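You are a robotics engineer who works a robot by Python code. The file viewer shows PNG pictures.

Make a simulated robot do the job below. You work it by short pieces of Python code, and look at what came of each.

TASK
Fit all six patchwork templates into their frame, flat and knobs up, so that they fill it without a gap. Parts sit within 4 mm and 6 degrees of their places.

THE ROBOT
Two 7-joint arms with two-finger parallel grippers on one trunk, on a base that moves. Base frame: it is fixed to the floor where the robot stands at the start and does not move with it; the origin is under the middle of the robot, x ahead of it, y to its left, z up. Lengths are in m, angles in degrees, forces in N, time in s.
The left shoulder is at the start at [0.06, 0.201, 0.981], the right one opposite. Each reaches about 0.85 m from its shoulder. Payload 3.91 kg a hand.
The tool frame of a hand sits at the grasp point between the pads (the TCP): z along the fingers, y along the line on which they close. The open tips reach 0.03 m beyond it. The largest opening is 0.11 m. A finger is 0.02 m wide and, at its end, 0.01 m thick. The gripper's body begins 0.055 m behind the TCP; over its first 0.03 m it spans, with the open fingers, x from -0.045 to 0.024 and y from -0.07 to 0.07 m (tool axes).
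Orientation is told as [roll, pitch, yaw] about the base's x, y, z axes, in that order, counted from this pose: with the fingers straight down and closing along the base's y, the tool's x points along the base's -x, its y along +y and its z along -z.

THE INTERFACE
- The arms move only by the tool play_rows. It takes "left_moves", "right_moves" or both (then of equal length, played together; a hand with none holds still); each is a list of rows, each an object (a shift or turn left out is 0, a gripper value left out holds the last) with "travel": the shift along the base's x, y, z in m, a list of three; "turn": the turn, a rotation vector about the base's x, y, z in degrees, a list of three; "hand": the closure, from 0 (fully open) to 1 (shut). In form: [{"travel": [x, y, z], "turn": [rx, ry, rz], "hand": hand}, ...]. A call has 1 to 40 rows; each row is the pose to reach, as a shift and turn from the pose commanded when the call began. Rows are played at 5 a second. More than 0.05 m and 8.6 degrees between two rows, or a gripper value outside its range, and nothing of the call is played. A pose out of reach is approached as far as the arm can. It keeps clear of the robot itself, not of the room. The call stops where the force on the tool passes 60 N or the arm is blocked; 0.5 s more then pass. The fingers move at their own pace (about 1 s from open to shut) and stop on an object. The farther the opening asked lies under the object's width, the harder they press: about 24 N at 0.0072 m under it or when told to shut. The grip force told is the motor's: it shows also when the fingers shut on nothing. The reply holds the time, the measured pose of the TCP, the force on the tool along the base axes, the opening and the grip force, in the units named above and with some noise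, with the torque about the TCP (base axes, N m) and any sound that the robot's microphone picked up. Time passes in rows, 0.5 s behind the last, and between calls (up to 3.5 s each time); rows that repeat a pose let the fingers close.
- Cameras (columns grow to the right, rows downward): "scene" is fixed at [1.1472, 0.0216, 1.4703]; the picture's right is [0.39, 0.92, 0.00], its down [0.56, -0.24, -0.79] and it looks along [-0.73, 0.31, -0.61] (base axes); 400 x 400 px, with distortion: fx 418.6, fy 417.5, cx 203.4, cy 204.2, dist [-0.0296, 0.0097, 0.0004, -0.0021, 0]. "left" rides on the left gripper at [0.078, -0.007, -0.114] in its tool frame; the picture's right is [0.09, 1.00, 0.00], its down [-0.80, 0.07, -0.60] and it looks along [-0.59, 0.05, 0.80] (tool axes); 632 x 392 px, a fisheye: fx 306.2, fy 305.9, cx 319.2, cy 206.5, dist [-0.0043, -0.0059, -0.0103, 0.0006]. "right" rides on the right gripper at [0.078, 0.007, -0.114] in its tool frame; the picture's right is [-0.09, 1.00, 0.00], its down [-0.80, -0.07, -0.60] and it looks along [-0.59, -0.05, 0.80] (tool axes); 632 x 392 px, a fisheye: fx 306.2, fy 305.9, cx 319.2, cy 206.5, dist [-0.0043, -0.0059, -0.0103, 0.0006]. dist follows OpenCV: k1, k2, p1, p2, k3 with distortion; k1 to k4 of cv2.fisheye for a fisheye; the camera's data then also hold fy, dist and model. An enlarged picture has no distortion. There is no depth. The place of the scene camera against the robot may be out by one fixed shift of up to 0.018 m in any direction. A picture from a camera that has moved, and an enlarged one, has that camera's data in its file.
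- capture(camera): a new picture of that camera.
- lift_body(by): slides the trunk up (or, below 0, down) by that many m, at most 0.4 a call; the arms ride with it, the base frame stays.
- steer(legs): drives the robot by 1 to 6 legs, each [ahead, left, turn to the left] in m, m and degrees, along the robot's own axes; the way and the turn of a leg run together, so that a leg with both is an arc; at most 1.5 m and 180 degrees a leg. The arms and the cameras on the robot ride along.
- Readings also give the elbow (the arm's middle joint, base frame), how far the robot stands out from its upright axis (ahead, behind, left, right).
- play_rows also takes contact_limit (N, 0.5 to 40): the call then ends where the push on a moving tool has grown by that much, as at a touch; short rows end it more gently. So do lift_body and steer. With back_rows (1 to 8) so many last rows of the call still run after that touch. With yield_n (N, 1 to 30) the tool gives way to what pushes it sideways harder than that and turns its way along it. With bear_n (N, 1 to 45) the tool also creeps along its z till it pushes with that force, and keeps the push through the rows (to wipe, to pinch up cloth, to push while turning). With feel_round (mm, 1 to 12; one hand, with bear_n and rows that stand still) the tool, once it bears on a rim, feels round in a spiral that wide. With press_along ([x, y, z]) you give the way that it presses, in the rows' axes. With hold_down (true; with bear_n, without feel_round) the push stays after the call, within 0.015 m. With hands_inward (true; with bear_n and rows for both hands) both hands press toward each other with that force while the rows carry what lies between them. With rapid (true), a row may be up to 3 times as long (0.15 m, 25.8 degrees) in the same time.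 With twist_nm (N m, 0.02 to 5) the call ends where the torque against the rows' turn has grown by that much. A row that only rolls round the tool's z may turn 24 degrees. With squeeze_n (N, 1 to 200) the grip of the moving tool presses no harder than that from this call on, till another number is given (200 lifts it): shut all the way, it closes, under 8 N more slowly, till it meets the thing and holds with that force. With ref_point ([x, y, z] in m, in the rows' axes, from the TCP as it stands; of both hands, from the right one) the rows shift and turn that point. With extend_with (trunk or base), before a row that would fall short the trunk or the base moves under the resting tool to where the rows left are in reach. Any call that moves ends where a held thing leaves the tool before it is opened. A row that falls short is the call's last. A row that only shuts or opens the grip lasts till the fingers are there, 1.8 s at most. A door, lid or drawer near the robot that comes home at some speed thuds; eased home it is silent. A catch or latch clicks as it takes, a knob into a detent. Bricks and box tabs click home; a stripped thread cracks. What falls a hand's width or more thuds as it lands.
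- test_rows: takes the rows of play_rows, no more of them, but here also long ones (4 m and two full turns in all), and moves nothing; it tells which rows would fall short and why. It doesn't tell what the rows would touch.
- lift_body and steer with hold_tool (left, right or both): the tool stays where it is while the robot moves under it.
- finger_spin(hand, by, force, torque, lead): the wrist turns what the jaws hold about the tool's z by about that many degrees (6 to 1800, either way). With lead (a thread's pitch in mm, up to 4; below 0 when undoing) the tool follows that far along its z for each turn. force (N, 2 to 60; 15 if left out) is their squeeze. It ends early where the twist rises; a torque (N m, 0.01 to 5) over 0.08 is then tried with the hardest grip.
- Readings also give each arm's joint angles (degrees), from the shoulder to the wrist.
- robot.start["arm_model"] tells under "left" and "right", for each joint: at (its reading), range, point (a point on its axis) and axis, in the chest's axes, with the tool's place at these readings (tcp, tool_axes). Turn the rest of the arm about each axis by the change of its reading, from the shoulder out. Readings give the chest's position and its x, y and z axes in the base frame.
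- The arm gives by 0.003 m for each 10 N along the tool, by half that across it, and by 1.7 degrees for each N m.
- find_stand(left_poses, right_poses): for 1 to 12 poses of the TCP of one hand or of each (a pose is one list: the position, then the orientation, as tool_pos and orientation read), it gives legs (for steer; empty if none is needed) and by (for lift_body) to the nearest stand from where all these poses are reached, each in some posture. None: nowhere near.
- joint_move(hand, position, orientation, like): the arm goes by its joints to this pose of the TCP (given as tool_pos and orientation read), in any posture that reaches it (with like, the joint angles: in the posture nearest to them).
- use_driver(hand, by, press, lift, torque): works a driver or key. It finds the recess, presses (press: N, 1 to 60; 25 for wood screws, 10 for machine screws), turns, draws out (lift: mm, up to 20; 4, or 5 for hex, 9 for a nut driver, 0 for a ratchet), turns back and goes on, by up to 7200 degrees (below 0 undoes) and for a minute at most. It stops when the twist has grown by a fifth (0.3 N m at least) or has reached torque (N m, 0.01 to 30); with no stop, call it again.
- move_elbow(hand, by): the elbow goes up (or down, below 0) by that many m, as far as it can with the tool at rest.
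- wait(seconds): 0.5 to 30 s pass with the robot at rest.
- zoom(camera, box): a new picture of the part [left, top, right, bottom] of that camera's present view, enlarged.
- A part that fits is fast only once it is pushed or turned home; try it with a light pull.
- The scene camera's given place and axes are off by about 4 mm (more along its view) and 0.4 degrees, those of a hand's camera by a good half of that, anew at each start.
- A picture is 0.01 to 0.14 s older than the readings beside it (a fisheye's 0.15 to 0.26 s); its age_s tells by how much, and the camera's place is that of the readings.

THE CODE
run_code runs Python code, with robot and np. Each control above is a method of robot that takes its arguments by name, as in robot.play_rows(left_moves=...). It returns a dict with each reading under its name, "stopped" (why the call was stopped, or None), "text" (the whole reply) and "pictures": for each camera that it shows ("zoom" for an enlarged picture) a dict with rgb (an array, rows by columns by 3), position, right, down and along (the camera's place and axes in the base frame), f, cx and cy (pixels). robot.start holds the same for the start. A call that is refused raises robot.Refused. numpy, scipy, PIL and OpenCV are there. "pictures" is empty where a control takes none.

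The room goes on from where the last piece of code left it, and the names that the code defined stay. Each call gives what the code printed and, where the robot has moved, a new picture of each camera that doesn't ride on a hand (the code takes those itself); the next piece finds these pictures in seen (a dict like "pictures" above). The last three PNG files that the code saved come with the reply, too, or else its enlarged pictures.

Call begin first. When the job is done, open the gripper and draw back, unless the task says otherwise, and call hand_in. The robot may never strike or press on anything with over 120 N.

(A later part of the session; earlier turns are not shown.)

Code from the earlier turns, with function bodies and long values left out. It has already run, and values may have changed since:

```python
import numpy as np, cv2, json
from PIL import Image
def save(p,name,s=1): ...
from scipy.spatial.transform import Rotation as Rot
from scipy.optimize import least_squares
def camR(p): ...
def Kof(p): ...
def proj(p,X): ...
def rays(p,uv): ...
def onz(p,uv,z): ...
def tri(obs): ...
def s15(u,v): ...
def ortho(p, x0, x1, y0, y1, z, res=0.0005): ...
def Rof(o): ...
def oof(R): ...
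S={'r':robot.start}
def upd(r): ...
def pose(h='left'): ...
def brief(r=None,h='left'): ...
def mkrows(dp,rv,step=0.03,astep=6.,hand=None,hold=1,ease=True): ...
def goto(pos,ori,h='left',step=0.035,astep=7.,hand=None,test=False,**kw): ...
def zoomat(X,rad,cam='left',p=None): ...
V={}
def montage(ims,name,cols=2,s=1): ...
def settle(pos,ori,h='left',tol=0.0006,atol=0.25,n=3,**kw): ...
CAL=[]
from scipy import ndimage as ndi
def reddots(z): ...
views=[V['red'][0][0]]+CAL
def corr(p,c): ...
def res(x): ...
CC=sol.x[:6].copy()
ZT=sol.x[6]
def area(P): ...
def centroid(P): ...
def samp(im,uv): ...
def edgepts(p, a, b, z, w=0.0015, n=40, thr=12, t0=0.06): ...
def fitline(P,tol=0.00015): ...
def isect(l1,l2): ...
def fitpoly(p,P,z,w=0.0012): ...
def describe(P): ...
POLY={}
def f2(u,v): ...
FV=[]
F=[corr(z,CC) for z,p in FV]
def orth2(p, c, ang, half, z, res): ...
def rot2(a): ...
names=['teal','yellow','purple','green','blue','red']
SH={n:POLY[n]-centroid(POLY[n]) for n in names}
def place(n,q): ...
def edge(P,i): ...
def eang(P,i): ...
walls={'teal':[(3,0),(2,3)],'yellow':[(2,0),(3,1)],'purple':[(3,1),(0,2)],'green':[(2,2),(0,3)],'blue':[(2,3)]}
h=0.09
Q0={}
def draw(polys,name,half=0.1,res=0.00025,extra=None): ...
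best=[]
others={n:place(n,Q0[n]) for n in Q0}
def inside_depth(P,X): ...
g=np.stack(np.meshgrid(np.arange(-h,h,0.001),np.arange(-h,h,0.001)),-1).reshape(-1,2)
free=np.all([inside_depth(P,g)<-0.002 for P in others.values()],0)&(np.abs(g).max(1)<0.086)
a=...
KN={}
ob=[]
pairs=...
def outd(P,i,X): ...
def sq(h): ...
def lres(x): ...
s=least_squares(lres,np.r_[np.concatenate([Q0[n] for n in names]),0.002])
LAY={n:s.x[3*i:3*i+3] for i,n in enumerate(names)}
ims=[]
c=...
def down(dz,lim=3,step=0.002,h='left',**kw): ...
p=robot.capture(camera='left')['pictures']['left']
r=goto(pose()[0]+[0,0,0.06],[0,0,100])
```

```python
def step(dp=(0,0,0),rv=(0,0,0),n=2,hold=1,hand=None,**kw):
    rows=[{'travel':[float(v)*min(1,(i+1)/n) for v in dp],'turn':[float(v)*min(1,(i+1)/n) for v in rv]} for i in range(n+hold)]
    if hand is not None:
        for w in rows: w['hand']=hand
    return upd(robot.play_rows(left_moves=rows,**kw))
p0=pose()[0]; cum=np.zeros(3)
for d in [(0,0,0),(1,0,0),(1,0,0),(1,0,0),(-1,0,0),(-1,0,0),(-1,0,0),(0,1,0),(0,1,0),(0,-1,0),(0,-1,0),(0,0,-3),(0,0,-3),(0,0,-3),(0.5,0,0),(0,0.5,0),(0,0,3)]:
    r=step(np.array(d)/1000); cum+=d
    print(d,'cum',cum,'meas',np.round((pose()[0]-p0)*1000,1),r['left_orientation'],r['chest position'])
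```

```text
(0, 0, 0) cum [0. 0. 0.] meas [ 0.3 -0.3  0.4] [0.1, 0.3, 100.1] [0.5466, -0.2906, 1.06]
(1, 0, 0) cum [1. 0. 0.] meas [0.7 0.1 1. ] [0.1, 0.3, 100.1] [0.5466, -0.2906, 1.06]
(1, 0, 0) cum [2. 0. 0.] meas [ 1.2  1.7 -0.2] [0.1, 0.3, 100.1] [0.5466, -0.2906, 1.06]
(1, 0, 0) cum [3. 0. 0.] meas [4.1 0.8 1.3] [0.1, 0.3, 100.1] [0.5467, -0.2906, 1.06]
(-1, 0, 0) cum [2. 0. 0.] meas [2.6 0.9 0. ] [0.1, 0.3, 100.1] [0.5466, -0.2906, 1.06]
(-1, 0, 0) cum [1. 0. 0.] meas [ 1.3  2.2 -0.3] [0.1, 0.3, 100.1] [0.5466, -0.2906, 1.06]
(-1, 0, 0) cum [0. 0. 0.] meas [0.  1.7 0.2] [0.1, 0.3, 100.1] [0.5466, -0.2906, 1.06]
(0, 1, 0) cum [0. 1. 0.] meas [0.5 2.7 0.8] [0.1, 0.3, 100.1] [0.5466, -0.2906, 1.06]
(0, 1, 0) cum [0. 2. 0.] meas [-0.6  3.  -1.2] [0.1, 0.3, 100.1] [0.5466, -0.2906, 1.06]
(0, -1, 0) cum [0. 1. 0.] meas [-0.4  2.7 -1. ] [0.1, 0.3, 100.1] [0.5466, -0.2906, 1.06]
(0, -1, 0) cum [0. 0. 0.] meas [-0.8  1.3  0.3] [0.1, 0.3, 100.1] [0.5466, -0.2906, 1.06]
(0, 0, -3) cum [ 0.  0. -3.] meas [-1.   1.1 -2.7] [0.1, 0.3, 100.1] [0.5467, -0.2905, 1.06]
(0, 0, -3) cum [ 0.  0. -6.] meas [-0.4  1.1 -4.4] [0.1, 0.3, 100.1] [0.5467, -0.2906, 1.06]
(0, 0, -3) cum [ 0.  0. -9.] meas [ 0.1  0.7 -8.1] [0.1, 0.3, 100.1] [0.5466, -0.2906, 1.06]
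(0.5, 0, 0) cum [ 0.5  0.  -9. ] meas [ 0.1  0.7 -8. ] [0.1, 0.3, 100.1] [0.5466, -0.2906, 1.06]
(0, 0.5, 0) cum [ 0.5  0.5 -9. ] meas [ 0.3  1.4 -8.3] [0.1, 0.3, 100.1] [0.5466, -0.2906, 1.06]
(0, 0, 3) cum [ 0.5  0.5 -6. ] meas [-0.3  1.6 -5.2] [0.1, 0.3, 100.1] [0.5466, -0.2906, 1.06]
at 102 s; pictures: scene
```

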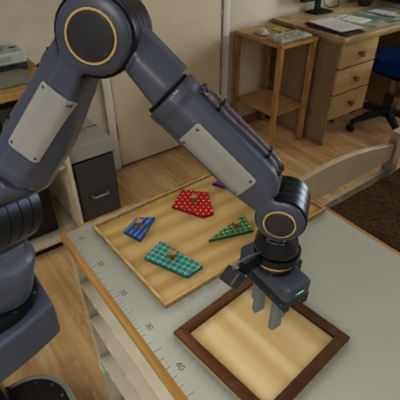

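```python
ZF=0.8385
def fitpose(ps,shape,q,z,w=0.002,edges=None,thr=12,free=(),tilt=(0,0),it=2,n=30,ret=False):
    # fit planar pose q=(x,y,a) (+ optional z, tilt) of a CCW polygon to its edges in pictures ps
    if isinstance(ps,dict): ps=[ps]
    x=np.r_[q,z,tilt].astype(float); idx=[0,1,2]+([3] if 'z' in free else [])+([4,5] if 'tilt' in free else [])
    def M(x): return Rot.from_rotvec([x[4],x[5],0]).as_matrix()@Rot.from_rotvec([0,0,x[2]]).as_matrix()
    for k in range(it):
        data=[]
        for p in ps:
            pl_=dict(p); Rm=M(x); o=np.r_[x[:2],x[3]]
            pl_['position']=Rm.T@(np.asarray(p['position'])-o); pl_['right'],pl_['down'],pl_['along']=camR(p)@Rm
            for i in (edges if edges is not None else range(len(shape))):
                a,b=edge(shape,i); E=edgepts(pl_,a,b,0,w if k==0 else min(w,0.001),n,thr)
                if len(E): data.append((p,i,rays(pl_,proj(pl_,np.c_[E,np.zeros(len(E))]))@Rm.T))
        def rs(v):
            y=x.copy(); y[idx]=v; Rm=M(y); o=np.r_[y[:2],y[3]]; out=[]
            for p,i,d in data:
                c=Rm.T@(np.asarray(p['position'])-o); dl=d@Rm; X=c+dl*(-c[2]/dl[:,2])[:,None]
                out.append(outd(shape,i,X[:,:2])*1000)
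            return np.concatenate(out)
        s=least_squares(rs,x[idx],loss='soft_l1',f_scale=0.2,x_scale=0.001)
        s=least_squares(rs,s.x,loss='cauchy',f_scale=0.15,x_scale=0.001); x[idx]=s.x
    info=[]; k=0
    for p,i,d in data:
        e=s.fun[k:k+len(d)]; k+=len(d); info.append((i,int((np.abs(e-np.median(e))<0.2).sum()),round(float(np.median(e)),2)))
    return x,info
FQ=np.array([0.777,0.2875,np.radians(19.6)])
for p in F:
    x,info=fitpose(p,sq(0.111),FQ,ZF,0.004,thr=25,free=('z',)); print(x[:2],np.degrees(x[2]),x[3],info)
r=goto([0.777,0.29,0.98],[0,0,110]); cum=np.zeros(3); p0=None
for d in [(0,0,0),(1,0,0),(1,0,0),(1,0,0),(-1,0,0),(0,1,0),(0,1,0),(0,-1,0),(0,0,-3),(0,0,-3),(0.4,0,0),(0,0.4,0)]:
    r=step(np.array(d)/1000); cum+=d
    z,p=zoomat([0.777,0.2875,ZF],0.15); x,info=fitpose(corr(z,CC),sq(0.111),FQ,ZF,0.004,thr=25,free=('z',))
    rel=np.asarray(z['position'])-x[[0,1,3]]
    if p0 is None: p0=(pose()[0],np.asarray(z['position']),rel)
    print(cum,'tool',np.round((pose()[0]-p0[0])*1000,1),'cam',np.round((z['position']-p0[1])*1000,1),'vis',np.round((rel-p0[2])*1000,2),'frame',x[[0,1,3]],round(np.degrees(x[2]),2))
```

```text
[0.778  0.2872] 19.63093385824758 0.836866097063334 [(0, 17, -0.04), (1, 21, 0.01), (2, 10, -0.02), (3, 4, 1.09)]
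[0.7773 0.289 ] 19.524231140987943 0.8369836284355427 [(0, 23, 0.01), (1, 27, -0.01), (2, 6, 0.03), (3, 0, 0.11)]
[0.7767 0.2871] 19.63956245363986 0.8387081467202296 [(0, 26, 0.02), (1, 15, 0.03), (2, 7, 0.02), (3, 19, -0.01)]
[0.7761 0.2885] 19.708910592449417 0.8384791183343274 [(0, 26, -0.01), (1, 25, 0.0), (2, 1, -0.85), (3, 24, -0.01)]
[0. 0. 0.] tool [0. 0. 0.] cam [0. 0. 0.] vis [0. 0. 0.] frame [0.7763 0.2886 0.8388] 19.67
[1. 0. 0.] tool [ 3.  -0.5  1.1] cam [ 0.9 -2.   1.1] vis [-0.44 -0.25  1.34] frame [0.7777 0.2869 0.8386] 19.73
[2. 0. 0.] tool [ 3.5 -0.9  1.3] cam [ 1.4 -2.4  1.3] vis [ 1.15 -1.14  1.63] frame [0.7766 0.2874 0.8385] 19.7
[3. 0. 0.] tool [ 4.  -1.8  1.7] cam [ 2.3 -2.   1.8] vis [ 2.08 -2.22  1.98] frame [0.7766 0.2889 0.8387] 19.82
[2. 0. 0.] tool [ 3.7 -1.7  2.1] cam [ 1.9 -2.   2.1] vis [ 2.32 -2.4   2.24] frame [0.7759 0.289  0.8387] 19.79
[2. 1. 0.] tool [ 3.5 -1.   2.5] cam [ 1.5 -2.6  1.6] vis [ 2.04 -1.99  2.55] frame [0.7758 0.288  0.8379] 19.71
[2. 2. 0.] tool [ 3.1 -0.1  3.4] cam [ 2.5 -0.2  2.5] vis [ 1.45 -0.64  3.01] frame [0.7774 0.2891 0.8383] 19.73
[2. 1. 0.] tool [ 2.9 -0.8  3.3] cam [ 2.  -1.7  2.7] vis [ 2.29 -1.06  3.08] frame [0.776  0.288  0.8385] 19.74
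[ 2.  1. -3.] tool [ 2.9 -0.9 -0.3] cam [ 3.1 -2.4 -0.7] vis [ 1.93 -1.4   1.11] frame [0.7775 0.2876 0.837 ] 19.8
[ 2.  1. -6.] tool [ 4.2 -0.3 -3.1] cam [ 2. -2. -5.] vis [ 1.48 -1.43 -2.37] frame [0.7768 0.2881 0.8362] 19.69
[ 2.4  1.  -6. ] tool [ 4.1 -0.2 -3. ] cam [ 2.  -1.9 -4.8] vis [ 1.58 -1.64 -3.41] frame [0.7767 0.2884 0.8375] 19.71
[ 2.4  1.4 -6. ] tool [ 4.4 -0.5 -2.9] cam [ 3.3 -1.8 -3.7] vis [ 2.08 -1.78 -3.56] frame [0.7776 0.2886 0.8387] 19.63
at 111 s; pictures: scene, 189_zoom.png, 192_zoom.png, 195_zoom.png
```

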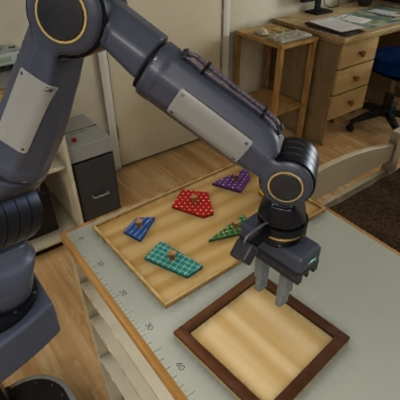

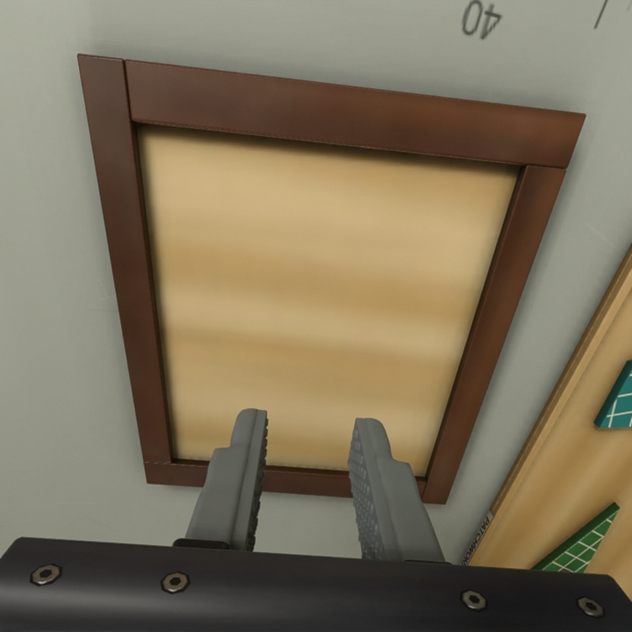

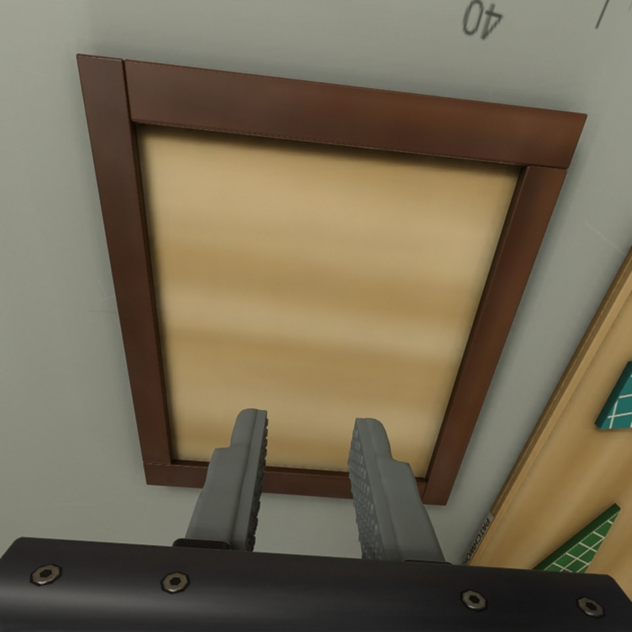

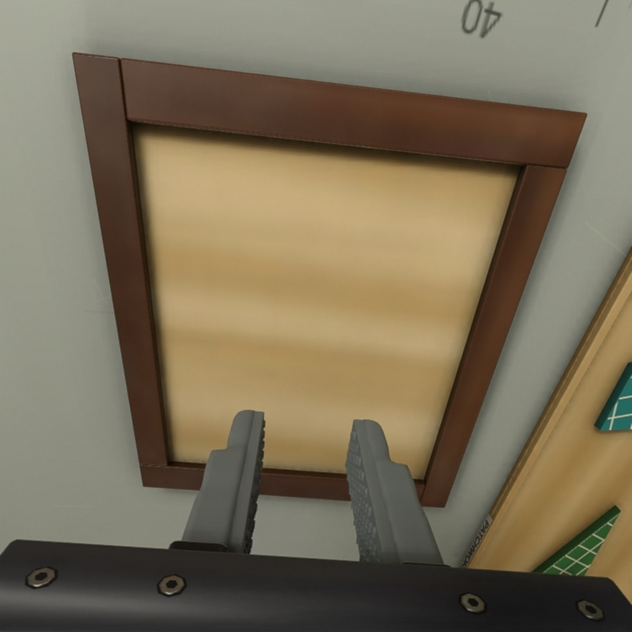

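```python
allz=[z for z in views]+[V[n][0][0] for n in V]+[z for z,p in FV]
MR=Rot.from_matrix(np.array([z['tool'][1].T@camR(z).T for z in allz])).mean().as_matrix()   # camera axes in tool frame
MP=np.mean([z['tool'][1].T@(z['position']-z['tool'][0]) for z in allz],0); print(MP,MR)
MP=np.array([0.078,-0.007,-0.114])*0.5+MP*0.5
def tcp_of(z):
    R=camR(z).T@MR.T; return np.asarray(z['position'])-R@MP,R
def look(boxes=((200,0,440,240),)):
    out=[]
    for b in boxes:
        z=robot.zoom(camera='left',box=list(b))['pictures']['zoom']
        if out:
            for k in ('position','right','down','along'): z[k]=z0[k]
        else: z0=z
        out.append(corr(z,CC))
    return out,tcp_of(z0)
PQ={n:np.r_[centroid(POLY[n]),0.] for n in names}
def overlay(p,items,name=None):
    im=p['rgb'].copy()
    for shape,x in items:
        Rm=Rot.from_rotvec([x[4],x[5],0]).as_matrix()@Rot.from_rotvec([0,0,x[2]]).as_matrix()
        X=np.c_[shape,np.zeros(len(shape))]@Rm.T+x[[0,1,3]]
        cv2.polylines(im,[np.round(proj(p,X)*16).astype(np.int32)],True,(255,0,255),1,cv2.LINE_AA,4)
    if name: Image.fromarray(im).save(name)
    return im
def hover(n,yaw):
    p=pose()[0]
    if p[2]<0.93: goto([p[0],p[1],0.94],S['r']['left_orientation'])
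    r=goto(np.r_[PQ[n][:2],0.94],[0,0,yaw],hand=0.68)
    if r['stopped']: print(r['text'])
    r=goto(np.r_[PQ[n][:2],0.905],[0,0,yaw]); brief()
    return meas_pick(n)
def meas_pick(n,w=0.004):
    ps,(t,R)=look()
    x,info=fitpose(ps,SH[n],PQ[n],ZT,w,free=('z',),it=3)
    PQ[n]=x[:3].copy()
    tip=t+R[:,2]*0.022
    d=x[:2]-tip[:2]
    print(n,'pose',x[:2],'ang',round(np.degrees(x[2]),2),'z',round(x[3],4),info,'knob-tcp mm',np.round(d*1000,2),'tcp above top',round((t[2]-x[3])*1000,1))
    overlay(ps[0],[(SH[n],x)],'v.png')
    return d,t[2]-x[3],ps,x
d,hh,ps,x=hover('teal',127)
```

```text
[ 0.0776 -0.0069 -0.1146] [[ 0.0882 -0.8012 -0.5919]
 [ 0.9961  0.0708  0.0526]
 [-0.0002 -0.5942  0.8043]]
t 115.0 pos [0.5363, 0.2085, 0.9047] ori [0.5, -0.2, 126.8] F [0.4, 0.6, -0.3] M [-0.01, -0.01, -0.01] open 0.0347 gf 0.1 q [41.2, 2.6, -37.6, 126.3, -5.2, 32.1, 38.1] stop None
teal pose [0.5305 0.2125] ang 0.04 z 0.8342 [(0, 4, 0.16), (1, 2, -0.23), (2, 24, 0.0), (3, 29, -0.0)] knob-tcp mm [-4.27  3.62] tcp above top 69.6
at 115 s; pictures: scene, v.png
```

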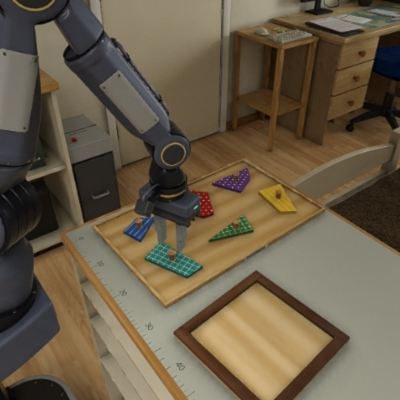

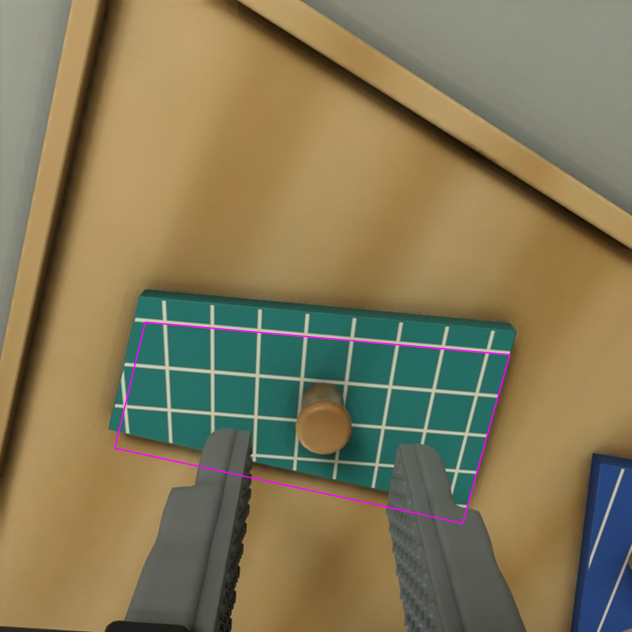

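```python
TH=0.008
def hsv(c):
    q=cv2.cvtColor((np.nan_to_num(c)/255.).astype('f4').reshape(-1,1,3),cv2.COLOR_RGB2HSV).reshape(c.shape); return q[...,0],q[...,1],q[...,2]
def ispiece(n,c):
    H,Sa,Va=hsv(c)
    if n=='teal': return (H>148)&(H<195)&(Sa>0.35)
    if n=='green': return (H>85)&(H<146)&(Sa>0.35)
    if n=='blue': return (H>200)&(H<245)&(Sa>0.35)
    if n=='purple': return (H>250)&(H<320)&(Sa>0.25)
    if n=='red': return ((H>345)|(H<9))&(Sa>0.62)
    if n=='yellow': return (H>41.5)&(H<60)&(Sa>0.68)
    if n=='frame': return ((H<32)|(H>350))&(Sa>0.2)&(Va<0.62)
def Mx(x): return Rot.from_rotvec([x[4],x[5],0]).as_matrix()@Rot.from_rotvec([0,0,x[2]]).as_matrix()
def silpts(n,p,shape,x,i,w,N=40,T=None):
    T=TH if T is None else T
    Rm=Mx(x); o=x[[0,1,3]]; c=Rm.T@(np.asarray(p['position'])-o)
    a,b=edge(shape,i); d=(b-a)/np.linalg.norm(b-a); nr=np.array([d[1],-d[0]])
    zz=-T if (c[:2]-a)@nr>0 else 0.
    s=np.arange(-w-0.0008,w+0.0008,0.00005); ts=np.linspace(0.04,0.96,N)
    q=a+(b-a)*ts[:,None,None]+s[None,:,None]*nr
    uv=proj(p,np.c_[q.reshape(-1,2),np.full(N*len(s),zz)]@Rm.T+o)
    if 'imf' not in p: p['imf']=p['rgb'].astype('f4')
    C=samp(p['imf'],uv).reshape(N,len(s),3); uv=uv.reshape(N,len(s),2); out=[]
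    for k in range(N):
        cc=C[k]
        if np.isnan(cc).any(): continue
        cs=ndi.gaussian_filter1d(cc,2,axis=0,mode='nearest')
        m=ndi.binary_opening(ispiece(n,cs),iterations=3); j=np.nonzero(m)[0]
        if len(j)==0 or j[-1]>len(s)-14 or j[-1]<12: continue
        j=j[-1]; H,Sa,Va=hsv(cs[j+12][None])
        if n!='frame' and Sa[0]<0.22: continue
        if n=='frame' and (Sa[0]>0.25): continue
        g=np.linalg.norm(np.gradient(cs,axis=0),axis=1); lo,hi=j-9,j+8
        jj=lo+np.argmax(g[lo:hi]); ww=np.arange(max(jj-6,0),min(jj+7,len(s))); wt=np.clip(g[ww]-0.5*g[jj],0,None); jf=(ww*wt).sum()/wt.sum()
        out.append([np.interp(jf,np.arange(len(s)),uv[k,:,0]),np.interp(jf,np.arange(len(s)),uv[k,:,1])])
    return np.array(out).reshape(-1,2),zz
def fit(n,ps,x0,ws=(0.006,0.002,0.001),free=('z',),shape=None,edges=None,skipside=False):
    if isinstance(ps,dict): ps=[ps]
    if shape is None: shape=sq(0.111) if n=='frame' else SH[n]
    x=np.r_[x0,np.zeros(6-len(x0))].astype(float); xi=x.copy(); idx=[0,1,2]+([3] if 'z' in free else [])+([4,5] if 'tilt' in free else [])
    for w in ws:
        data=[]
        for p in ps:
            for i in (edges if edges is not None else range(len(shape))):
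                uv,zz=silpts(n,p,shape,x,i,w,60 if n=='frame' else 40)
                if len(uv)>=3 and not(skipside and zz<0): data.append((p,i,rays(p,uv),zz))
        def rs(v):
            y=x.copy(); y[idx]=v; Rm=Mx(y); o=y[[0,1,3]]; out=[]
            for p,i,d,zz in data:
                c=Rm.T@(np.asarray(p['position'])-o); dl=d@Rm; X=c+dl*((zz-c[2])/dl[:,2])[:,None]
                out.append(outd(shape,i,X[:,:2])*1000)
            out.append([(y[3]-xi[3])*1000*0.03,np.degrees(y[4])*0.1,np.degrees(y[5])*0.1])
            return np.concatenate(out)
        s=least_squares(rs,x[idx],loss='soft_l1',f_scale=0.2,x_scale=0.001)
        s=least_squares(rs,s.x,loss='cauchy',f_scale=0.25,x_scale=0.001); x[idx]=s.x
    info=[]; k=0
    for p,i,d,zz in data:
        e=s.fun[k:k+len(d)]; k+=len(d); info.append('%d%s:%d/%.2f'%(i,'b' if zz<0 else '',(np.abs(e-np.median(e))<0.2).sum(),np.median(e)))
    return x,' '.join(info)
def fx(x): return 'xy %.4f %.4f z %.4f ang %.2f tilt %.2f %.2f'%(x[0],x[1],x[3],*np.degrees(x[[2,4,5]]))
ims=[]
for n in names:
    p=corr(V[n][0][0],CC); x,info=fit(n,p,np.r_[centroid(POLY[n]),0,ZT],free=()); print(n,fx(x),info)
for z in CAL[:8]:
    x,info=fit('red',corr(z,CC),np.r_[centroid(POLY['red']),0,ZT]); print(fx(x),info)
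for p in F:
    x,info=fit('frame',p,np.r_[FQ,ZF]); print(fx(x),info)
x,info=fit('teal',ps,np.r_[centroid(POLY['teal']),0,ZT]); print(fx(x),info); overlay(ps[0],[(SH['teal'],x)],'v.png');
```

```text
teal xy 0.5350 0.2093 z 0.8370 ang 0.00 tilt 0.00 0.00 0:29/0.02 1:32/0.00 2:35/-0.00 3:34/-0.01
yellow xy 0.4329 0.5275 z 0.8370 ang -0.00 tilt 0.00 0.00 0:34/-0.01 1:37/-0.00 2:38/-0.01 3:40/0.00
purple xy 0.3196 0.4649 z 0.8370 ang -0.02 tilt 0.00 0.00 0:36/-0.07 1:35/-0.03 2b:37/-0.56 3:40/-0.05
green xy 0.4969 0.3777 z 0.8370 ang -0.02 tilt 0.00 0.00 0:36/-0.02 1b:37/-0.05 2:33/-1.04
blue xy 0.4074 0.1717 z 0.8370 ang -0.04 tilt 0.00 0.00 0:35/-0.11 1b:30/-0.01 2b:40/-0.86 3:32/-0.03
red xy 0.3676 0.3256 z 0.8370 ang 0.01 tilt 0.00 0.00 0:34/0.01 1:38/0.01 2:37/-0.03 3:33/0.03 4:36/-0.02
xy 0.3669 0.3255 z 0.8375 ang -0.00 tilt 0.00 0.00 0:34/0.03 1:38/-0.09 2:37/0.06 3b:36/-0.05 4:36/0.01
xy 0.3671 0.3252 z 0.8382 ang 0.12 tilt 0.00 0.00 0:35/-0.04 1:38/0.06 2:37/-0.04 3:33/0.04 4:37/0.01
xy 0.3675 0.3256 z 0.8383 ang 0.09 tilt 0.00 0.00 0:34/-0.02 1:38/0.04 2b:36/-0.04 3:24/0.04 4:36/-0.02
xy 0.3673 0.3255 z 0.8383 ang 0.19 tilt 0.00 0.00 0:35/-0.09 1:38/0.13 2:36/-0.07 3:26/0.12 4:34/0.03
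xy 0.3680 0.3258 z 0.8369 ang 0.12 tilt 0.00 0.00 0:35/-0.02 1b:40/0.05 2b:35/-0.05 3:27/0.11 4:35/-0.04
xy 0.3677 0.3254 z 0.8376 ang 0.04 tilt 0.00 0.00 0:34/-0.06 1:37/0.07 2:35/-0.02 3b:33/0.01 4:37/0.05
xy 0.3678 0.3253 z 0.8377 ang -0.01 tilt 0.00 0.00 0:35/-0.02 1:38/0.04 2:34/-0.02 3:34/0.03 4b:38/0.01
xy 0.3677 0.3257 z 0.8374 ang 0.04 tilt 0.00 0.00 0:36/0.03 1:38/-0.02 2:36/-0.02 3:33/0.03 4b:40/-0.03
xy 0.7772 0.2873 z 0.8381 ang 19.66 tilt 0.00 0.00 0:40/-0.03 1:56/0.02 2:30/-0.08 3:22/0.06
xy 0.7769 0.2888 z 0.8375 ang 19.66 tilt 0.00 0.00 0:50/-0.06 1:32/0.09 2:45/-0.09 3:50/0.06
xy 0.7767 0.2871 z 0.8390 ang 19.58 tilt 0.00 0.00 0:60/0.02 1:42/-0.04 2:40/0.03 3:39/-0.03
xy 0.7762 0.2884 z 0.8383 ang 19.64 tilt 0.00 0.00 0:49/-0.06 1:49/0.04 2:16/-0.31 3:41/0.07
xy 0.5356 0.2069 z 0.8365 ang 0.01 tilt 0.00 0.00 0:29/0.02 1:22/-0.06 2:36/0.01 3b:40/-0.02
at 115 s; pictures: v.png
```

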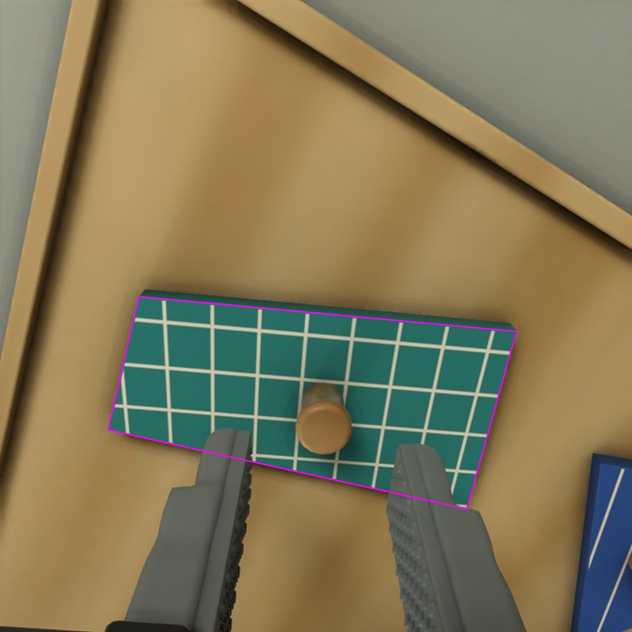

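```python
def refit(n,p,x,shape):
    L=[]
    for i in range(len(shape)):
        uv,zz=silpts(n,p,shape,x,i,0.002,60); Rm=Mx(x); c=Rm.T@(np.asarray(p['position'])-x[[0,1,3]]); dl=rays(p,uv)@Rm
        X=(c+dl*((zz-c[2])/dl[:,2])[:,None])[:,:2]; L.append(fitline(X))
    return np.array([isect(L[i-1],L[i]) for i in range(len(shape))]),[int(l[2]) for l in L]
for n in names:
    p=corr(V[n][0][0],CC); c=centroid(POLY[n])
    P,cnt=refit(n,p,np.r_[c,0,ZT+0.0003,0,0],SH[n]); print(n,cnt,*describe(P),(centroid(P))*1000)
    POLY[n]=P+c; SH[n]=P-centroid(P)
s=least_squares(lres,np.r_[np.concatenate([LAY[n] for n in names]),0.002])
LAY={n:s.x[3*i:3*i+3] for i,n in enumerate(names)}; print('gap',s.x[18],'max',np.abs(s.fun).max())
for n in names: print(n,LAY[n][:2],np.degrees(LAY[n][2]))
OFF=x[:2]-centroid(POLY['teal']); print(OFF)
PQ={n:np.r_[centroid(POLY[n])+OFF,0.] for n in names}
def meas_pick(n):
    ps,(t,R)=look()
    x,info=fit(n,ps,np.r_[PQ[n],ZT])
    PQ[n]=x[:3].copy()
    tip=t+R[:,2]*0.022
    d=x[:2]-tip[:2]
    print(n,fx(x),info,'| knob-tcp mm',np.round(d*1000,2),'in tool',np.round(R.T@np.r_[d,0]*1000,2)[:2],'tcp above top',round((t[2]-x[3])*1000,1))
    overlay(ps[0],[(SH[n],x)],'v.png')
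    return d,t[2]-x[3],ps,x
d,hh,ps,x=meas_pick('teal')
r=step(np.r_[d,-(hh-0.045)],n=4); brief()
d,hh,ps,x=meas_pick('teal')
```

```text
teal [42, 49, 55, 54] [ 43.5 121.5  60.9 107.1] [107.   82.2  80.8  90.1] [-0.0822 -0.0557]
yellow [51, 55, 55, 60] [ 40.8 118.7  71.   95.3] [116.3  80.5  73.   90.2] [-0.0452 -0.0289]
purple [54, 54, 57, 60] [ 67.5  53.  126.7  81.7] [ 89.8 151.1  55.2  63.9] [0.3354 0.0044]
green [55, 58, 47] [ 58.5 120.4 105.4] [89.9 61.1 29.1] [0.3796 0.5772]
blue [53, 45, 60, 48] [85.9 41.6 55.6 51.8] [ 70.6  70.4 119.6  99.4] [0.283  0.2158]
red [51, 55, 55, 55, 53] [28.8 86.2 67.4 74.1 87. ] [124.8 108.7 109.3  97.7  99.5] [-0.0634 -0.0619]
gap 0.0023364657515869496 max 0.4887495979104539
teal [-0.0367 -0.0636] -36.55982399404005
yellow [ 0.0615 -0.0425] 85.17099825541177
purple [0.0484 0.0588] 49.176674569222634
green [-0.0547  0.0703] 94.16995363378797
blue [-0.0664  0.0026] 319.3698188287637
red [-0.003   0.0072] 114.39801080643196
[ 0.0007 -0.0024]
teal xy 0.5357 0.2068 z 0.8367 ang 0.01 tilt 0.00 0.00 0:29/0.02 1:22/-0.05 2:33/-0.00 3b:40/-0.03 | knob-tcp mm [ 0.95 -2.05] in tool [2.21 0.47] tcp above top 67.1
t 116.1 pos [0.5353, 0.2075, 0.8815] ori [0.5, -0.1, 126.9] F [-1.5, 0.3, -0.2] M [0.01, -0.04, 0.01] open 0.0347 gf 0.1 q [43.6, 7.6, -36.9, 127.2, 1.1, 27.1, 32.4] stop None
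teal xy 0.5358 0.2073 z 0.8355 ang -0.09 tilt 0.00 0.00 0:29/0.02 1:19/-0.04 2:28/0.00 3b:40/-0.03 | knob-tcp mm [ 0.77 -0.18] in tool [ 0.6 -0.5] tcp above top 47.4
at 116 s; pictures: scene, v.png
```

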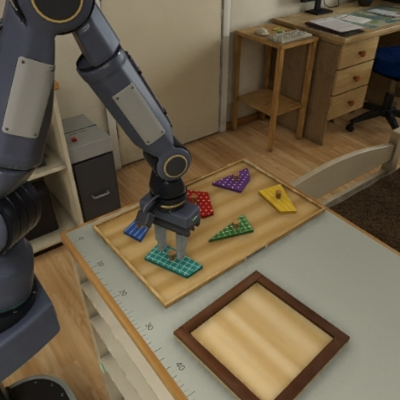

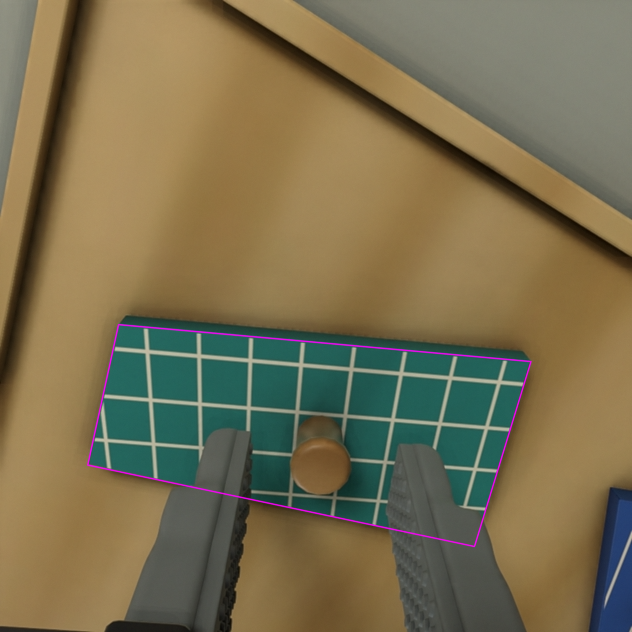

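```python
def grip(n,d,hh):
    r=step(np.r_[d,-(hh-0.034)],n=6,contact_limit=5); brief()
    if r['stopped']: return False
    d2,h2,ps,x=meas_pick(n)
    if np.linalg.norm(d2)>0.0015 or abs(h2-0.034)>0.0025:
        step(np.r_[d2,-(h2-0.034)],contact_limit=5); d2,h2,ps,x=meas_pick(n)
    r=step(n=1,hold=6,hand=1.0,squeeze_n=20); brief()
    return True
def inhand(n,x0=None,name='v.png',boxes=((190,0,450,250),)):
    ps,(t,R)=look(boxes)
    if x0 is None:
        Rp=R@GR[n][1]; o=t+R@GR[n][0]; a=np.arctan2(Rp[1,0],Rp[0,0]); tl=Rot.from_matrix(Rp@Rot.from_rotvec([0,0,-a]).as_matrix()).as_rotvec()
        x0=np.r_[o[:2],a,o[2],tl[:2]]
    x,info=fit(n,ps,x0,ws=(0.004,0.0015,0.001),free=('z',))
    rel=R.T@(x[[0,1,3]]-t); GR[n]=(rel,R.T@Mx(x))
    print('held',n,fx(x),info,'rel',np.round(rel*1000,2))
    overlay(ps[0],[(SH[n],x)],name)
    return x,ps,(t,R)
GR={}
if grip('teal',d,hh):
    x,ps,_=inhand('teal',np.r_[PQ['teal'],ZT,0,0],'v0.png')
    r=step([0,0,0.05],n=6); brief()
    x,ps,_=inhand('teal')
    x2,info=fit('teal',ps,x,ws=(0.001,),free=('z','tilt')); print(fx(x2),info)
```

```text
t 117.7 pos [0.5366, 0.2073, 0.8709] ori [0.5, -0.1, 126.9] F [0.1, -0.4, 0.9] M [0.01, -0.04, 0.0] open 0.0347 gf 0.0 q [45.5, 10.2, -35.5, 127.3, 4.5, 24.8, 29.4] stop None
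teal xy 0.5361 0.2068 z 0.8364 ang -0.02 tilt 0.00 0.00 0:31/0.04 1:19/-0.10 2:29/0.01 3b:40/-0.05 | knob-tcp mm [ 0.2  -0.65] in tool [0.64 0.23] tcp above top 33.3
t 120.1 pos [0.5367, 0.2071, 0.8708] ori [0.1, -0.3, 127.0] F [-0.6, 0.3, 1.4] M [0.02, 0.0, -0.02] open 0.0147 gf 17.4 q [45.6, 10.1, -35.5, 127.5, 4.8, 24.4, 29.1] stop None
held teal xy 0.5371 0.2073 z 0.8365 ang -0.10 tilt 0.00 0.00 0:29/0.03 1:13/-0.15 2:35/0.01 3b:40/-0.04 rel [ 0.46 -0.44 32.81]
t 121.7 pos [0.5354, 0.2072, 0.9185] ori [0.1, -0.3, 127.0] F [0.2, -0.6, -1.1] M [0.0, -0.03, 0.0] open 0.0147 gf 17.7 q [39.6, -0.9, -37.7, 126.2, -9.0, 35.0, 41.9] stop None
held teal xy 0.5352 0.2060 z 0.8870 ang -0.01 tilt -0.08 0.15 0:30/0.03 1:13/-0.22 2:36/0.01 3b:40/-0.05 rel [ 0.46 -0.43 32.76]
xy 0.5353 0.2062 z 0.8869 ang 0.23 tilt -0.71 0.47 0:30/-0.00 1:14/-0.02 2:36/0.01 3b:40/-0.02
at 122 s; pictures: scene, v0.png, v.png
```

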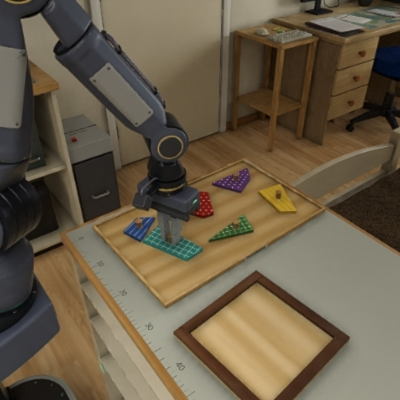

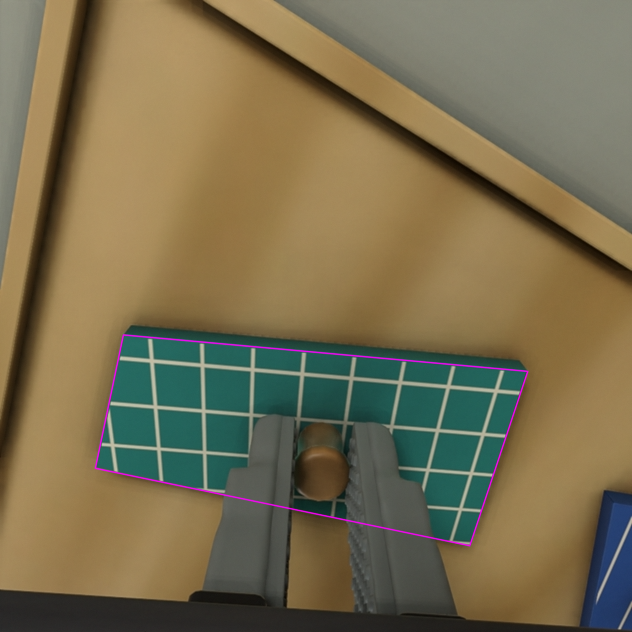

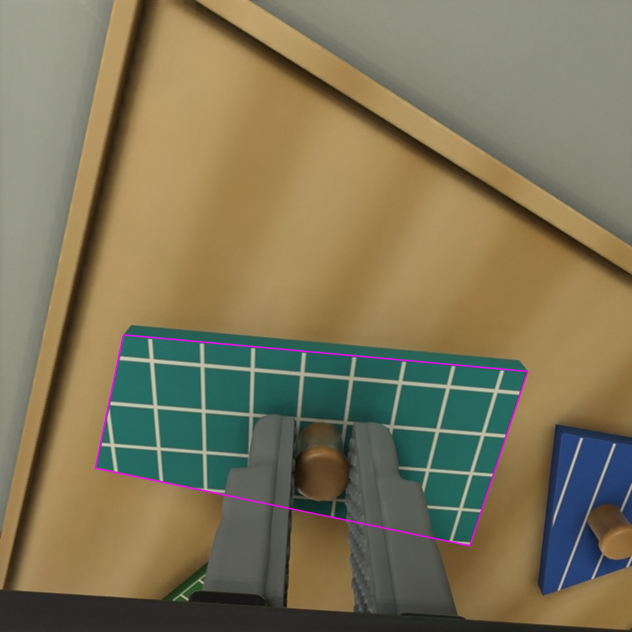

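```python
KROT=-np.pi/2
FX=np.array([0.7768,0.2880,np.radians(19.65),ZF,0,0])
def wrap(a): return (a+np.pi)%(2*np.pi)-np.pi
def target(n,Fx,off=(0,0)):
    a=Fx[2]+KROT; return np.r_[Fx[:2]+rot2(a)@(LAY[n][:2]+np.asarray(off)),a+LAY[n][2]]
def local(x,Fx):
    a=Fx[2]+KROT; return np.r_[rot2(-a)@(x[:2]-Fx[:2]),wrap(x[2]-a)]
PLACED={}
def carry(n,ztop=0.856,off=(0,0)):
    t,R=pose(); 
    if t[2]<0.93: step([0,0,0.935-t[2]],n=3); t,R=pose()
    rel,Rr=GR[n]; T=target(n,FX,off); Rt=Rot.from_rotvec([0,0,T[2]]).as_matrix()@Rr.T
    pt=np.r_[T[:2],ztop]-Rt@rel; o=oof(Rt); print('tool target',pt,o)
    r=goto([pt[0],pt[1],0.935],o,step=0.03,astep=6); brief()
    if r['stopped']: print(r['text']); return
    r=goto(pt,o,step=0.012); brief()
WIDE=((60,0,340,250),(300,0,580,250))
def topview(ps,Fx,z,name='t.png',items=(),half=0.118,res=0.00025):
    ims=[orth2(p,Fx[:2],Fx[2]+KROT,half,z,res) for p in ps]
    im=ims[0].copy(); have=ndi.binary_erosion(im.sum(2)>0,iterations=3)
    for j in ims[1:]:
        im[~have]=j[~have]; have|=ndi.binary_erosion(j.sum(2)>0,iterations=3)
    for P in items:
        uv=np.c_[(P[:,0]+half)/res,(half-P[:,1])/res]; cv2.polylines(im,[np.round(uv*16).astype(np.int32)],True,(255,0,255),1,cv2.LINE_AA,4)
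    Image.fromarray(im).save(name); return im
def clear(n,q):
    P=place(n,q); out={'wall':round((0.091-np.abs(P).max())*1000,2)}
    for m,qm in PLACED.items():
        if m==n: continue
        Pm=place(m,qm); g=max(max(outd(P,i,Pm).min() for i in range(len(P))),max(outd(Pm,i,P).min() for i in range(len(Pm))))
        if g<0.008: out[m]=round(g*1000,2)
    return {k:float(v) for k,v in out.items()}
def meas_place(n,off=(0,0),show=True):
    global FX
    x,ps,(t,R)=inhand(n,boxes=((190,0,450,250),)+WIDE)if False else (None,None,(None,None))
    ps,(t,R)=look(((190,0,450,250),)+WIDE)
    Rp=R@GR[n][1]; o=t+R@GR[n][0]; a=np.arctan2(Rp[1,0],Rp[0,0]); tl=Rot.from_matrix(Rp@Rot.from_rotvec([0,0,-a]).as_matrix()).as_rotvec()
    x,info=fit(n,ps[0],np.r_[o[:2],a,o[2],tl[:2]],ws=(0.003,0.001))
    rel=R.T@(x[[0,1,3]]-t); GR[n]=(rel,R.T@Mx(x))
    Fx,finfo=fit('frame',ps[1:],FX,ws=(0.004,0.0015,0.001))
    T=target(n,Fx,off); e=np.r_[T[:2]-x[:2],wrap(T[2]-x[2])]; q=local(x,Fx)
    print(' held',fx(x),info,'rel',np.round(rel*1000,1)); print(' frame',fx(Fx),finfo)
    print(' => err mm',np.round(e[:2]*1000,2),'deg',round(np.degrees(e[2]),2),'top over frame top',round((x[3]-Fx[3])*1000,1),'clear',clear(n,q))
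    if show: topview(ps,Fx,Fx[3],items=[place(n,q)]); overlay(ps[0],[(SH[n],x),(sq(0.111),Fx),(sq(0.091),Fx)],'v.png')
    return e,x[3]-Fx[3],q,ps,Fx
carry('teal')
e,hh,q,ps,Fx=meas_place('teal')
```

```text
tool target [0.7047 0.3016 0.8888] [ 0.1685 -0.3308 20.0177]
t 125.4 pos [0.617, 0.2503, 0.9365] ori [0.3, 0.0, 75.8] F [0.6, 0.1, 0.4] M [0.02, -0.01, -0.05] open 0.0001 gf 0.0 q [32.9, 5.1, -30.3, 115.7, -9.9, 42.4, 5.3] stop stopped in row 11 (left hand): the held thing left the tool; the commanded pose is now the measured one
clock: 125.4
left_tool_pos: [0.617, 0.2503, 0.9365]
left_orientation: [0.3, 0.0, 75.8]
left_force: [0.6, 0.1, 0.4]
left_moment: [0.02, -0.01, -0.05]
left_opening: 0.0001
left_grasp_force: 0.0
left_joint angles: [32.9, 5.1, -30.3, 115.7, -9.9, 42.4, 5.3]
left_elbow: [0.5468, 0.0561, 1.3704]
right_tool_pos: [0.8598, -0.4396, 1.19]
right_orientation: [0.1, -0.3, 14.1]
right_force: [0.5, 0.0, -0.1]
right_moment: [0.01, -0.01, -0.01]
right_opening: 0.11
right_grasp_force: 0.0
right_joint angles: [-12.1, -14.6, 9.6, 105.4, -16.4, 95.9, 20.6]
right_elbow: [0.6063, -0.6184, 1.3619]
left joints allow a turn about the tool's z of: [180.0, -170.0]
trunk travel left (down, up): [-0.505, 0.085]
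robot x, y, heading: [0.5432, -0.2917, 14.2]
stands out: [0.316, 0.287, 0.565, 0.401]
chest position: [0.5461, -0.2899, 1.0618]
chest axes: [[0.9693, 0.2457, -0.0003], [-0.2457, 0.9693, -0.0004], [0.0002, 0.0004, 1.0]]
stopped in row 11 (left hand): the held thing left the tool; the commanded pose is now the measured one
 held xy 8.8684 25.8357 z 0.9027 ang -37.59 tilt -0.28 0.16  rel [-26825.6  -1751.1     35.4]
 frame xy 0.4645 0.2378 z 0.8385 ang 19.76 tilt 0.00 0.00 
 => err mm [ -8476.19 -25584.8 ] deg -69.21 top over frame top 64.2 clear {'wall': -21208.29}
at 125 s; pictures: scene, t.png, v.png
```

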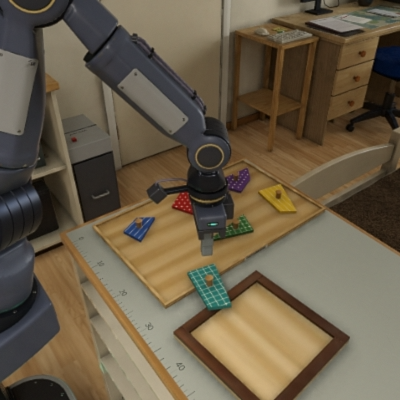

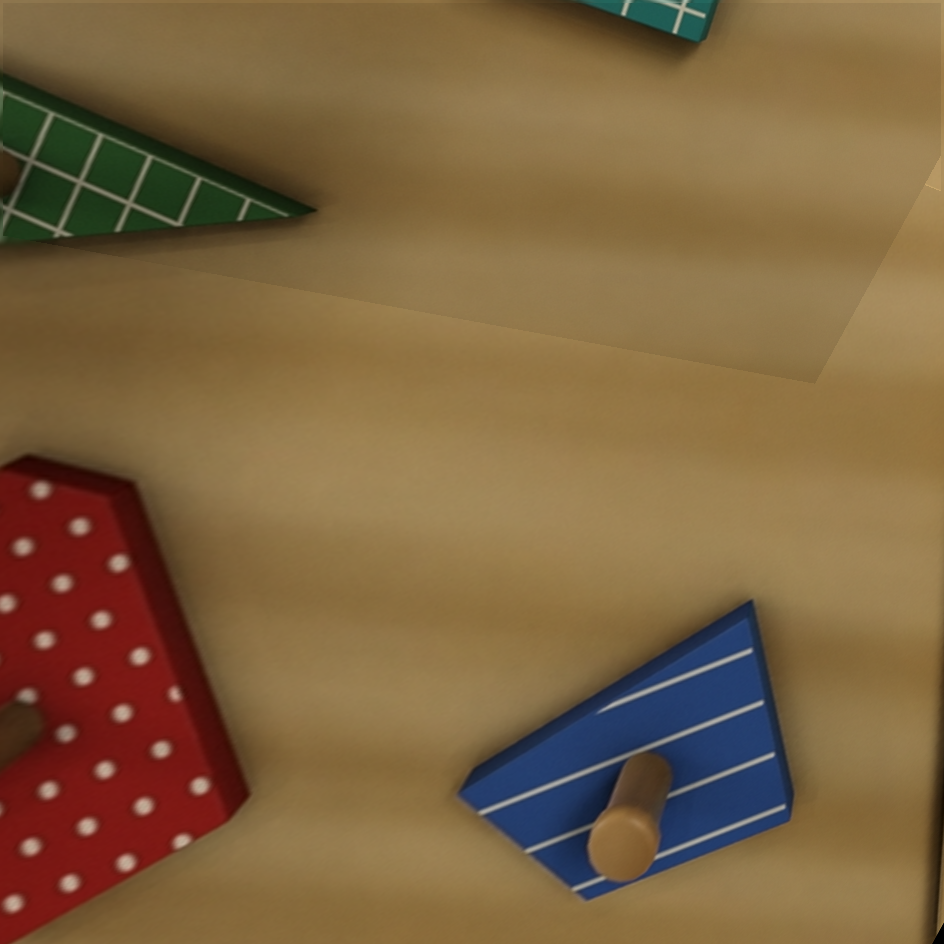

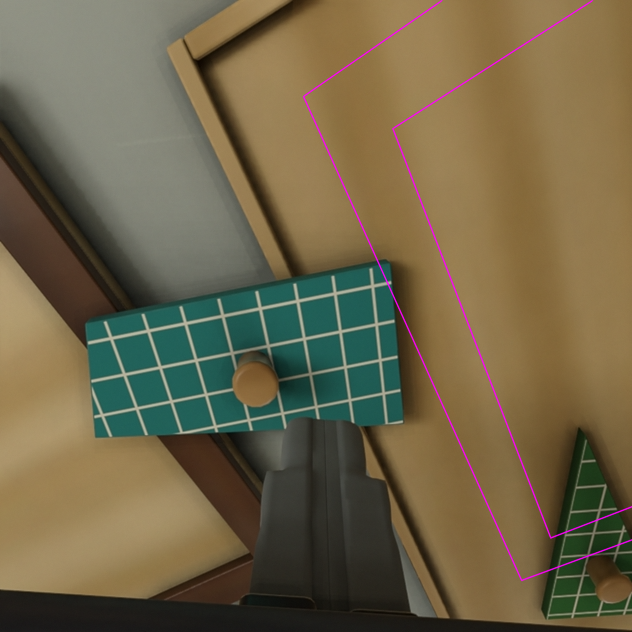

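```python
r=step(n=1,hold=4,hand=0.68,squeeze_n=200); brief()
zs=robot.zoom(camera='scene',box=[170,235,270,335])['pictures']['zoom']; save(zs,'s.png',2)
ps,(t,R)=look(((190,0,450,250),))
# rough corners from the last picture
Pc=onz(ps[0],[(86,323),(390,265),(403,422),(96,437)],0.846)[:,:2]; print(Pc,describe(Pc if area(Pc)>0 else Pc[::-1]))
if area(Pc)<0: Pc=Pc[::-1]
def rigid(shape,P):
    best=None
    for k in range(len(P)):
        Q=np.roll(P,k,0); A=shape-shape.mean(0); B=Q-Q.mean(0)
        a=np.arctan2((A[:,0]*B[:,1]-A[:,1]*B[:,0]).sum(),(A*B).sum()); tt=Q.mean(0)-rot2(a)@shape.mean(0)
        e=np.abs(shape@rot2(a).T+tt-Q).max()
        if best is None or e<best[0]: best=(e,np.r_[tt,a])
    return best
e,q=rigid(SH['teal'],Pc); print(e,q)
x,info=fit('teal',ps,np.r_[q,0.846],free=('z','tilt')); print(fx(x),info); overlay(ps[0],[(SH['teal'],x)],'v.png'); xt=x
```

```text
t 127.2 pos [0.6174, 0.2507, 0.9364] ori [0.3, 0.1, 75.8] F [-0.6, -0.5, 0.0] M [0.0, -0.03, 0.02] open 0.0349 gf 0.0 q [32.9, 5.2, -30.2, 115.6, -9.9, 42.4, 5.4] stop None
[[0.6931 0.2221]
 [0.5857 0.2201]
 [0.5852 0.2787]
 [0.7069 0.2656]] (array([122.4,  58.6, 107.4,  45.6]), array([ 78.5,  83.4,  89.4, 108.7]))
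0.001580168440688312 [ 0.6394  0.2474 -0.6088]
xy 0.6384 0.2475 z 0.8454 ang -36.75 tilt 1.34 -5.26 0:26/0.03 1:13/-0.03 2:34/0.00 3b:20/-0.04
at 127 s; pictures: scene, s.png, v.png
```

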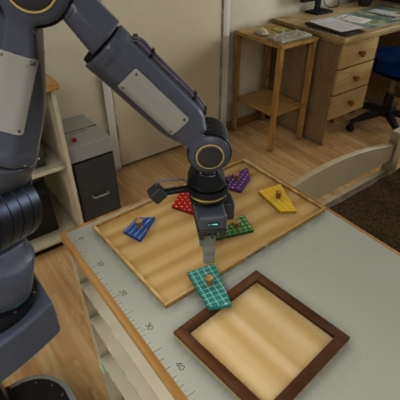

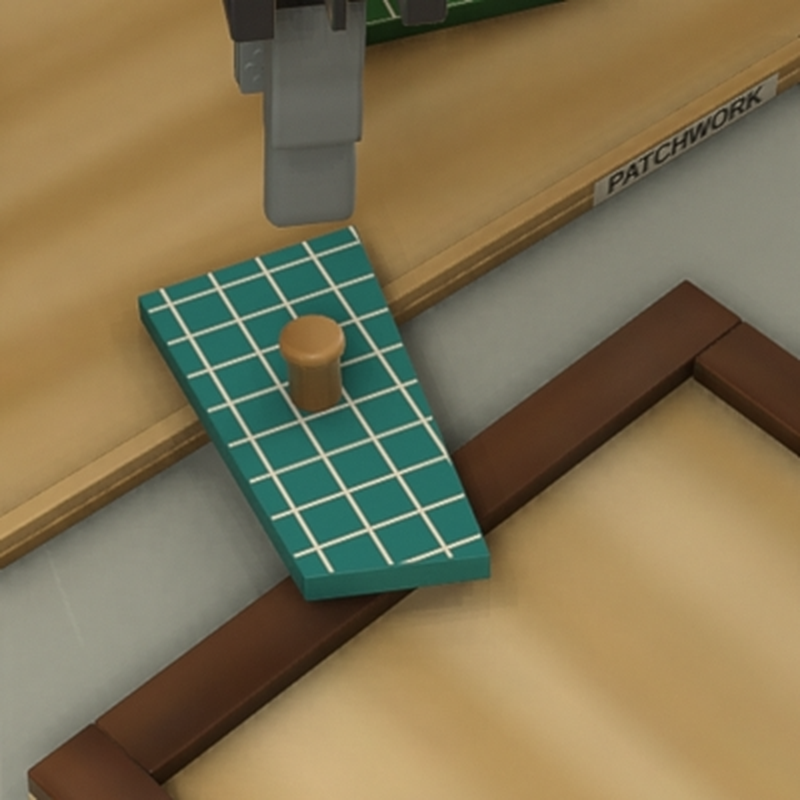

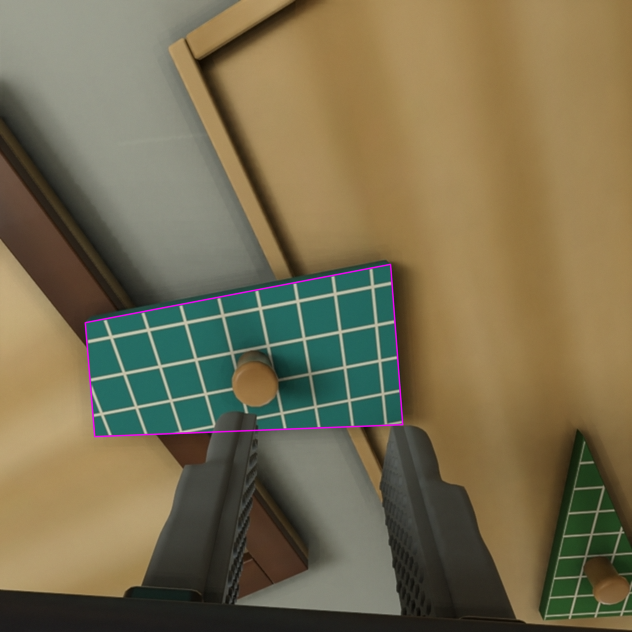

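```python
def tiltR(x): return Rot.from_rotvec([x[4],x[5],0]).as_matrix()
xt[4:]=np.radians([1.2,-4.5])
Rg=tiltR(xt)@Rof([0,0,90]); nrm=tiltR(xt)[:,2]
r=goto(xt[[0,1,3]]+nrm*0.085,oof(Rg)); brief()
r=goto(xt[[0,1,3]]+nrm*0.06,oof(Rg),step=0.012); brief()
def meas_t(n,x0,free=('z','tilt')):
    ps,(t,R)=look(((190,0,450,250),))
    x,info=fit(n,ps,x0,free=free); rel=R.T@(x[[0,1,3]]-t)
    print(fx(x),info,'rel',np.round(rel*1000,2)); overlay(ps[0],[(SH[n],x)],'v.png'); return x,rel,R
x,rel,R=meas_t('teal',xt)
x,rel,R=meas_t('teal',xt,('z',))
r=step(R@(rel-[0,0,0.042]),n=5,contact_limit=4); brief()
x,rel,R=meas_t('teal',x,('z',))
```

```text
t 128.9 pos [0.6295, 0.2472, 0.9301] ori [-4.5, -1.4, 90.4] F [-0.5, -1.1, -0.9] M [-0.03, 0.0, 0.0] open 0.0349 gf 0.1 q [32.8, 4.7, -30.6, 118.0, -4.1, 37.7, 15.3] stop None
t 130.2 pos [0.6338, 0.2452, 0.9026] ori [-4.3, -1.3, 89.9] F [0.1, 1.0, 1.2] M [0.01, -0.03, 0.02] open 0.0349 gf 0.1 q [34.4, 9.3, -30.0, 118.9, -0.3, 32.8, 11.8] stop None
xy 0.6386 0.2470 z 0.8450 ang -36.72 tilt 1.83 -4.96 0:30/0.00 1:9/0.02 2:31/-0.01 3b:19/-0.00 rel [-0.07 -1.24 59.81]
xy 0.6387 0.2471 z 0.8451 ang -36.54 tilt 1.20 -4.50 0:30/-0.03 1:8/0.11 2:31/-0.02 3b:19/0.03 rel [-0.13 -1.39 59.81]
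t 131.8 pos [0.6376, 0.2463, 0.8868] ori [-4.3, -1.3, 89.9] F [-0.6, 0.3, -0.6] M [0.01, -0.01, -0.02] open 0.0349 gf 0.1 q [36.0, 12.6, -28.9, 119.0, 2.6, 29.8, 9.6] stop None
xy 0.6393 0.2467 z 0.8455 ang -36.31 tilt 1.20 -4.50 0:29/-0.06 1:8/0.09 2:29/-0.01 3b:19/0.03 rel [ 0.43  1.03 40.69]
at 132 s; pictures: scene, v.png
```

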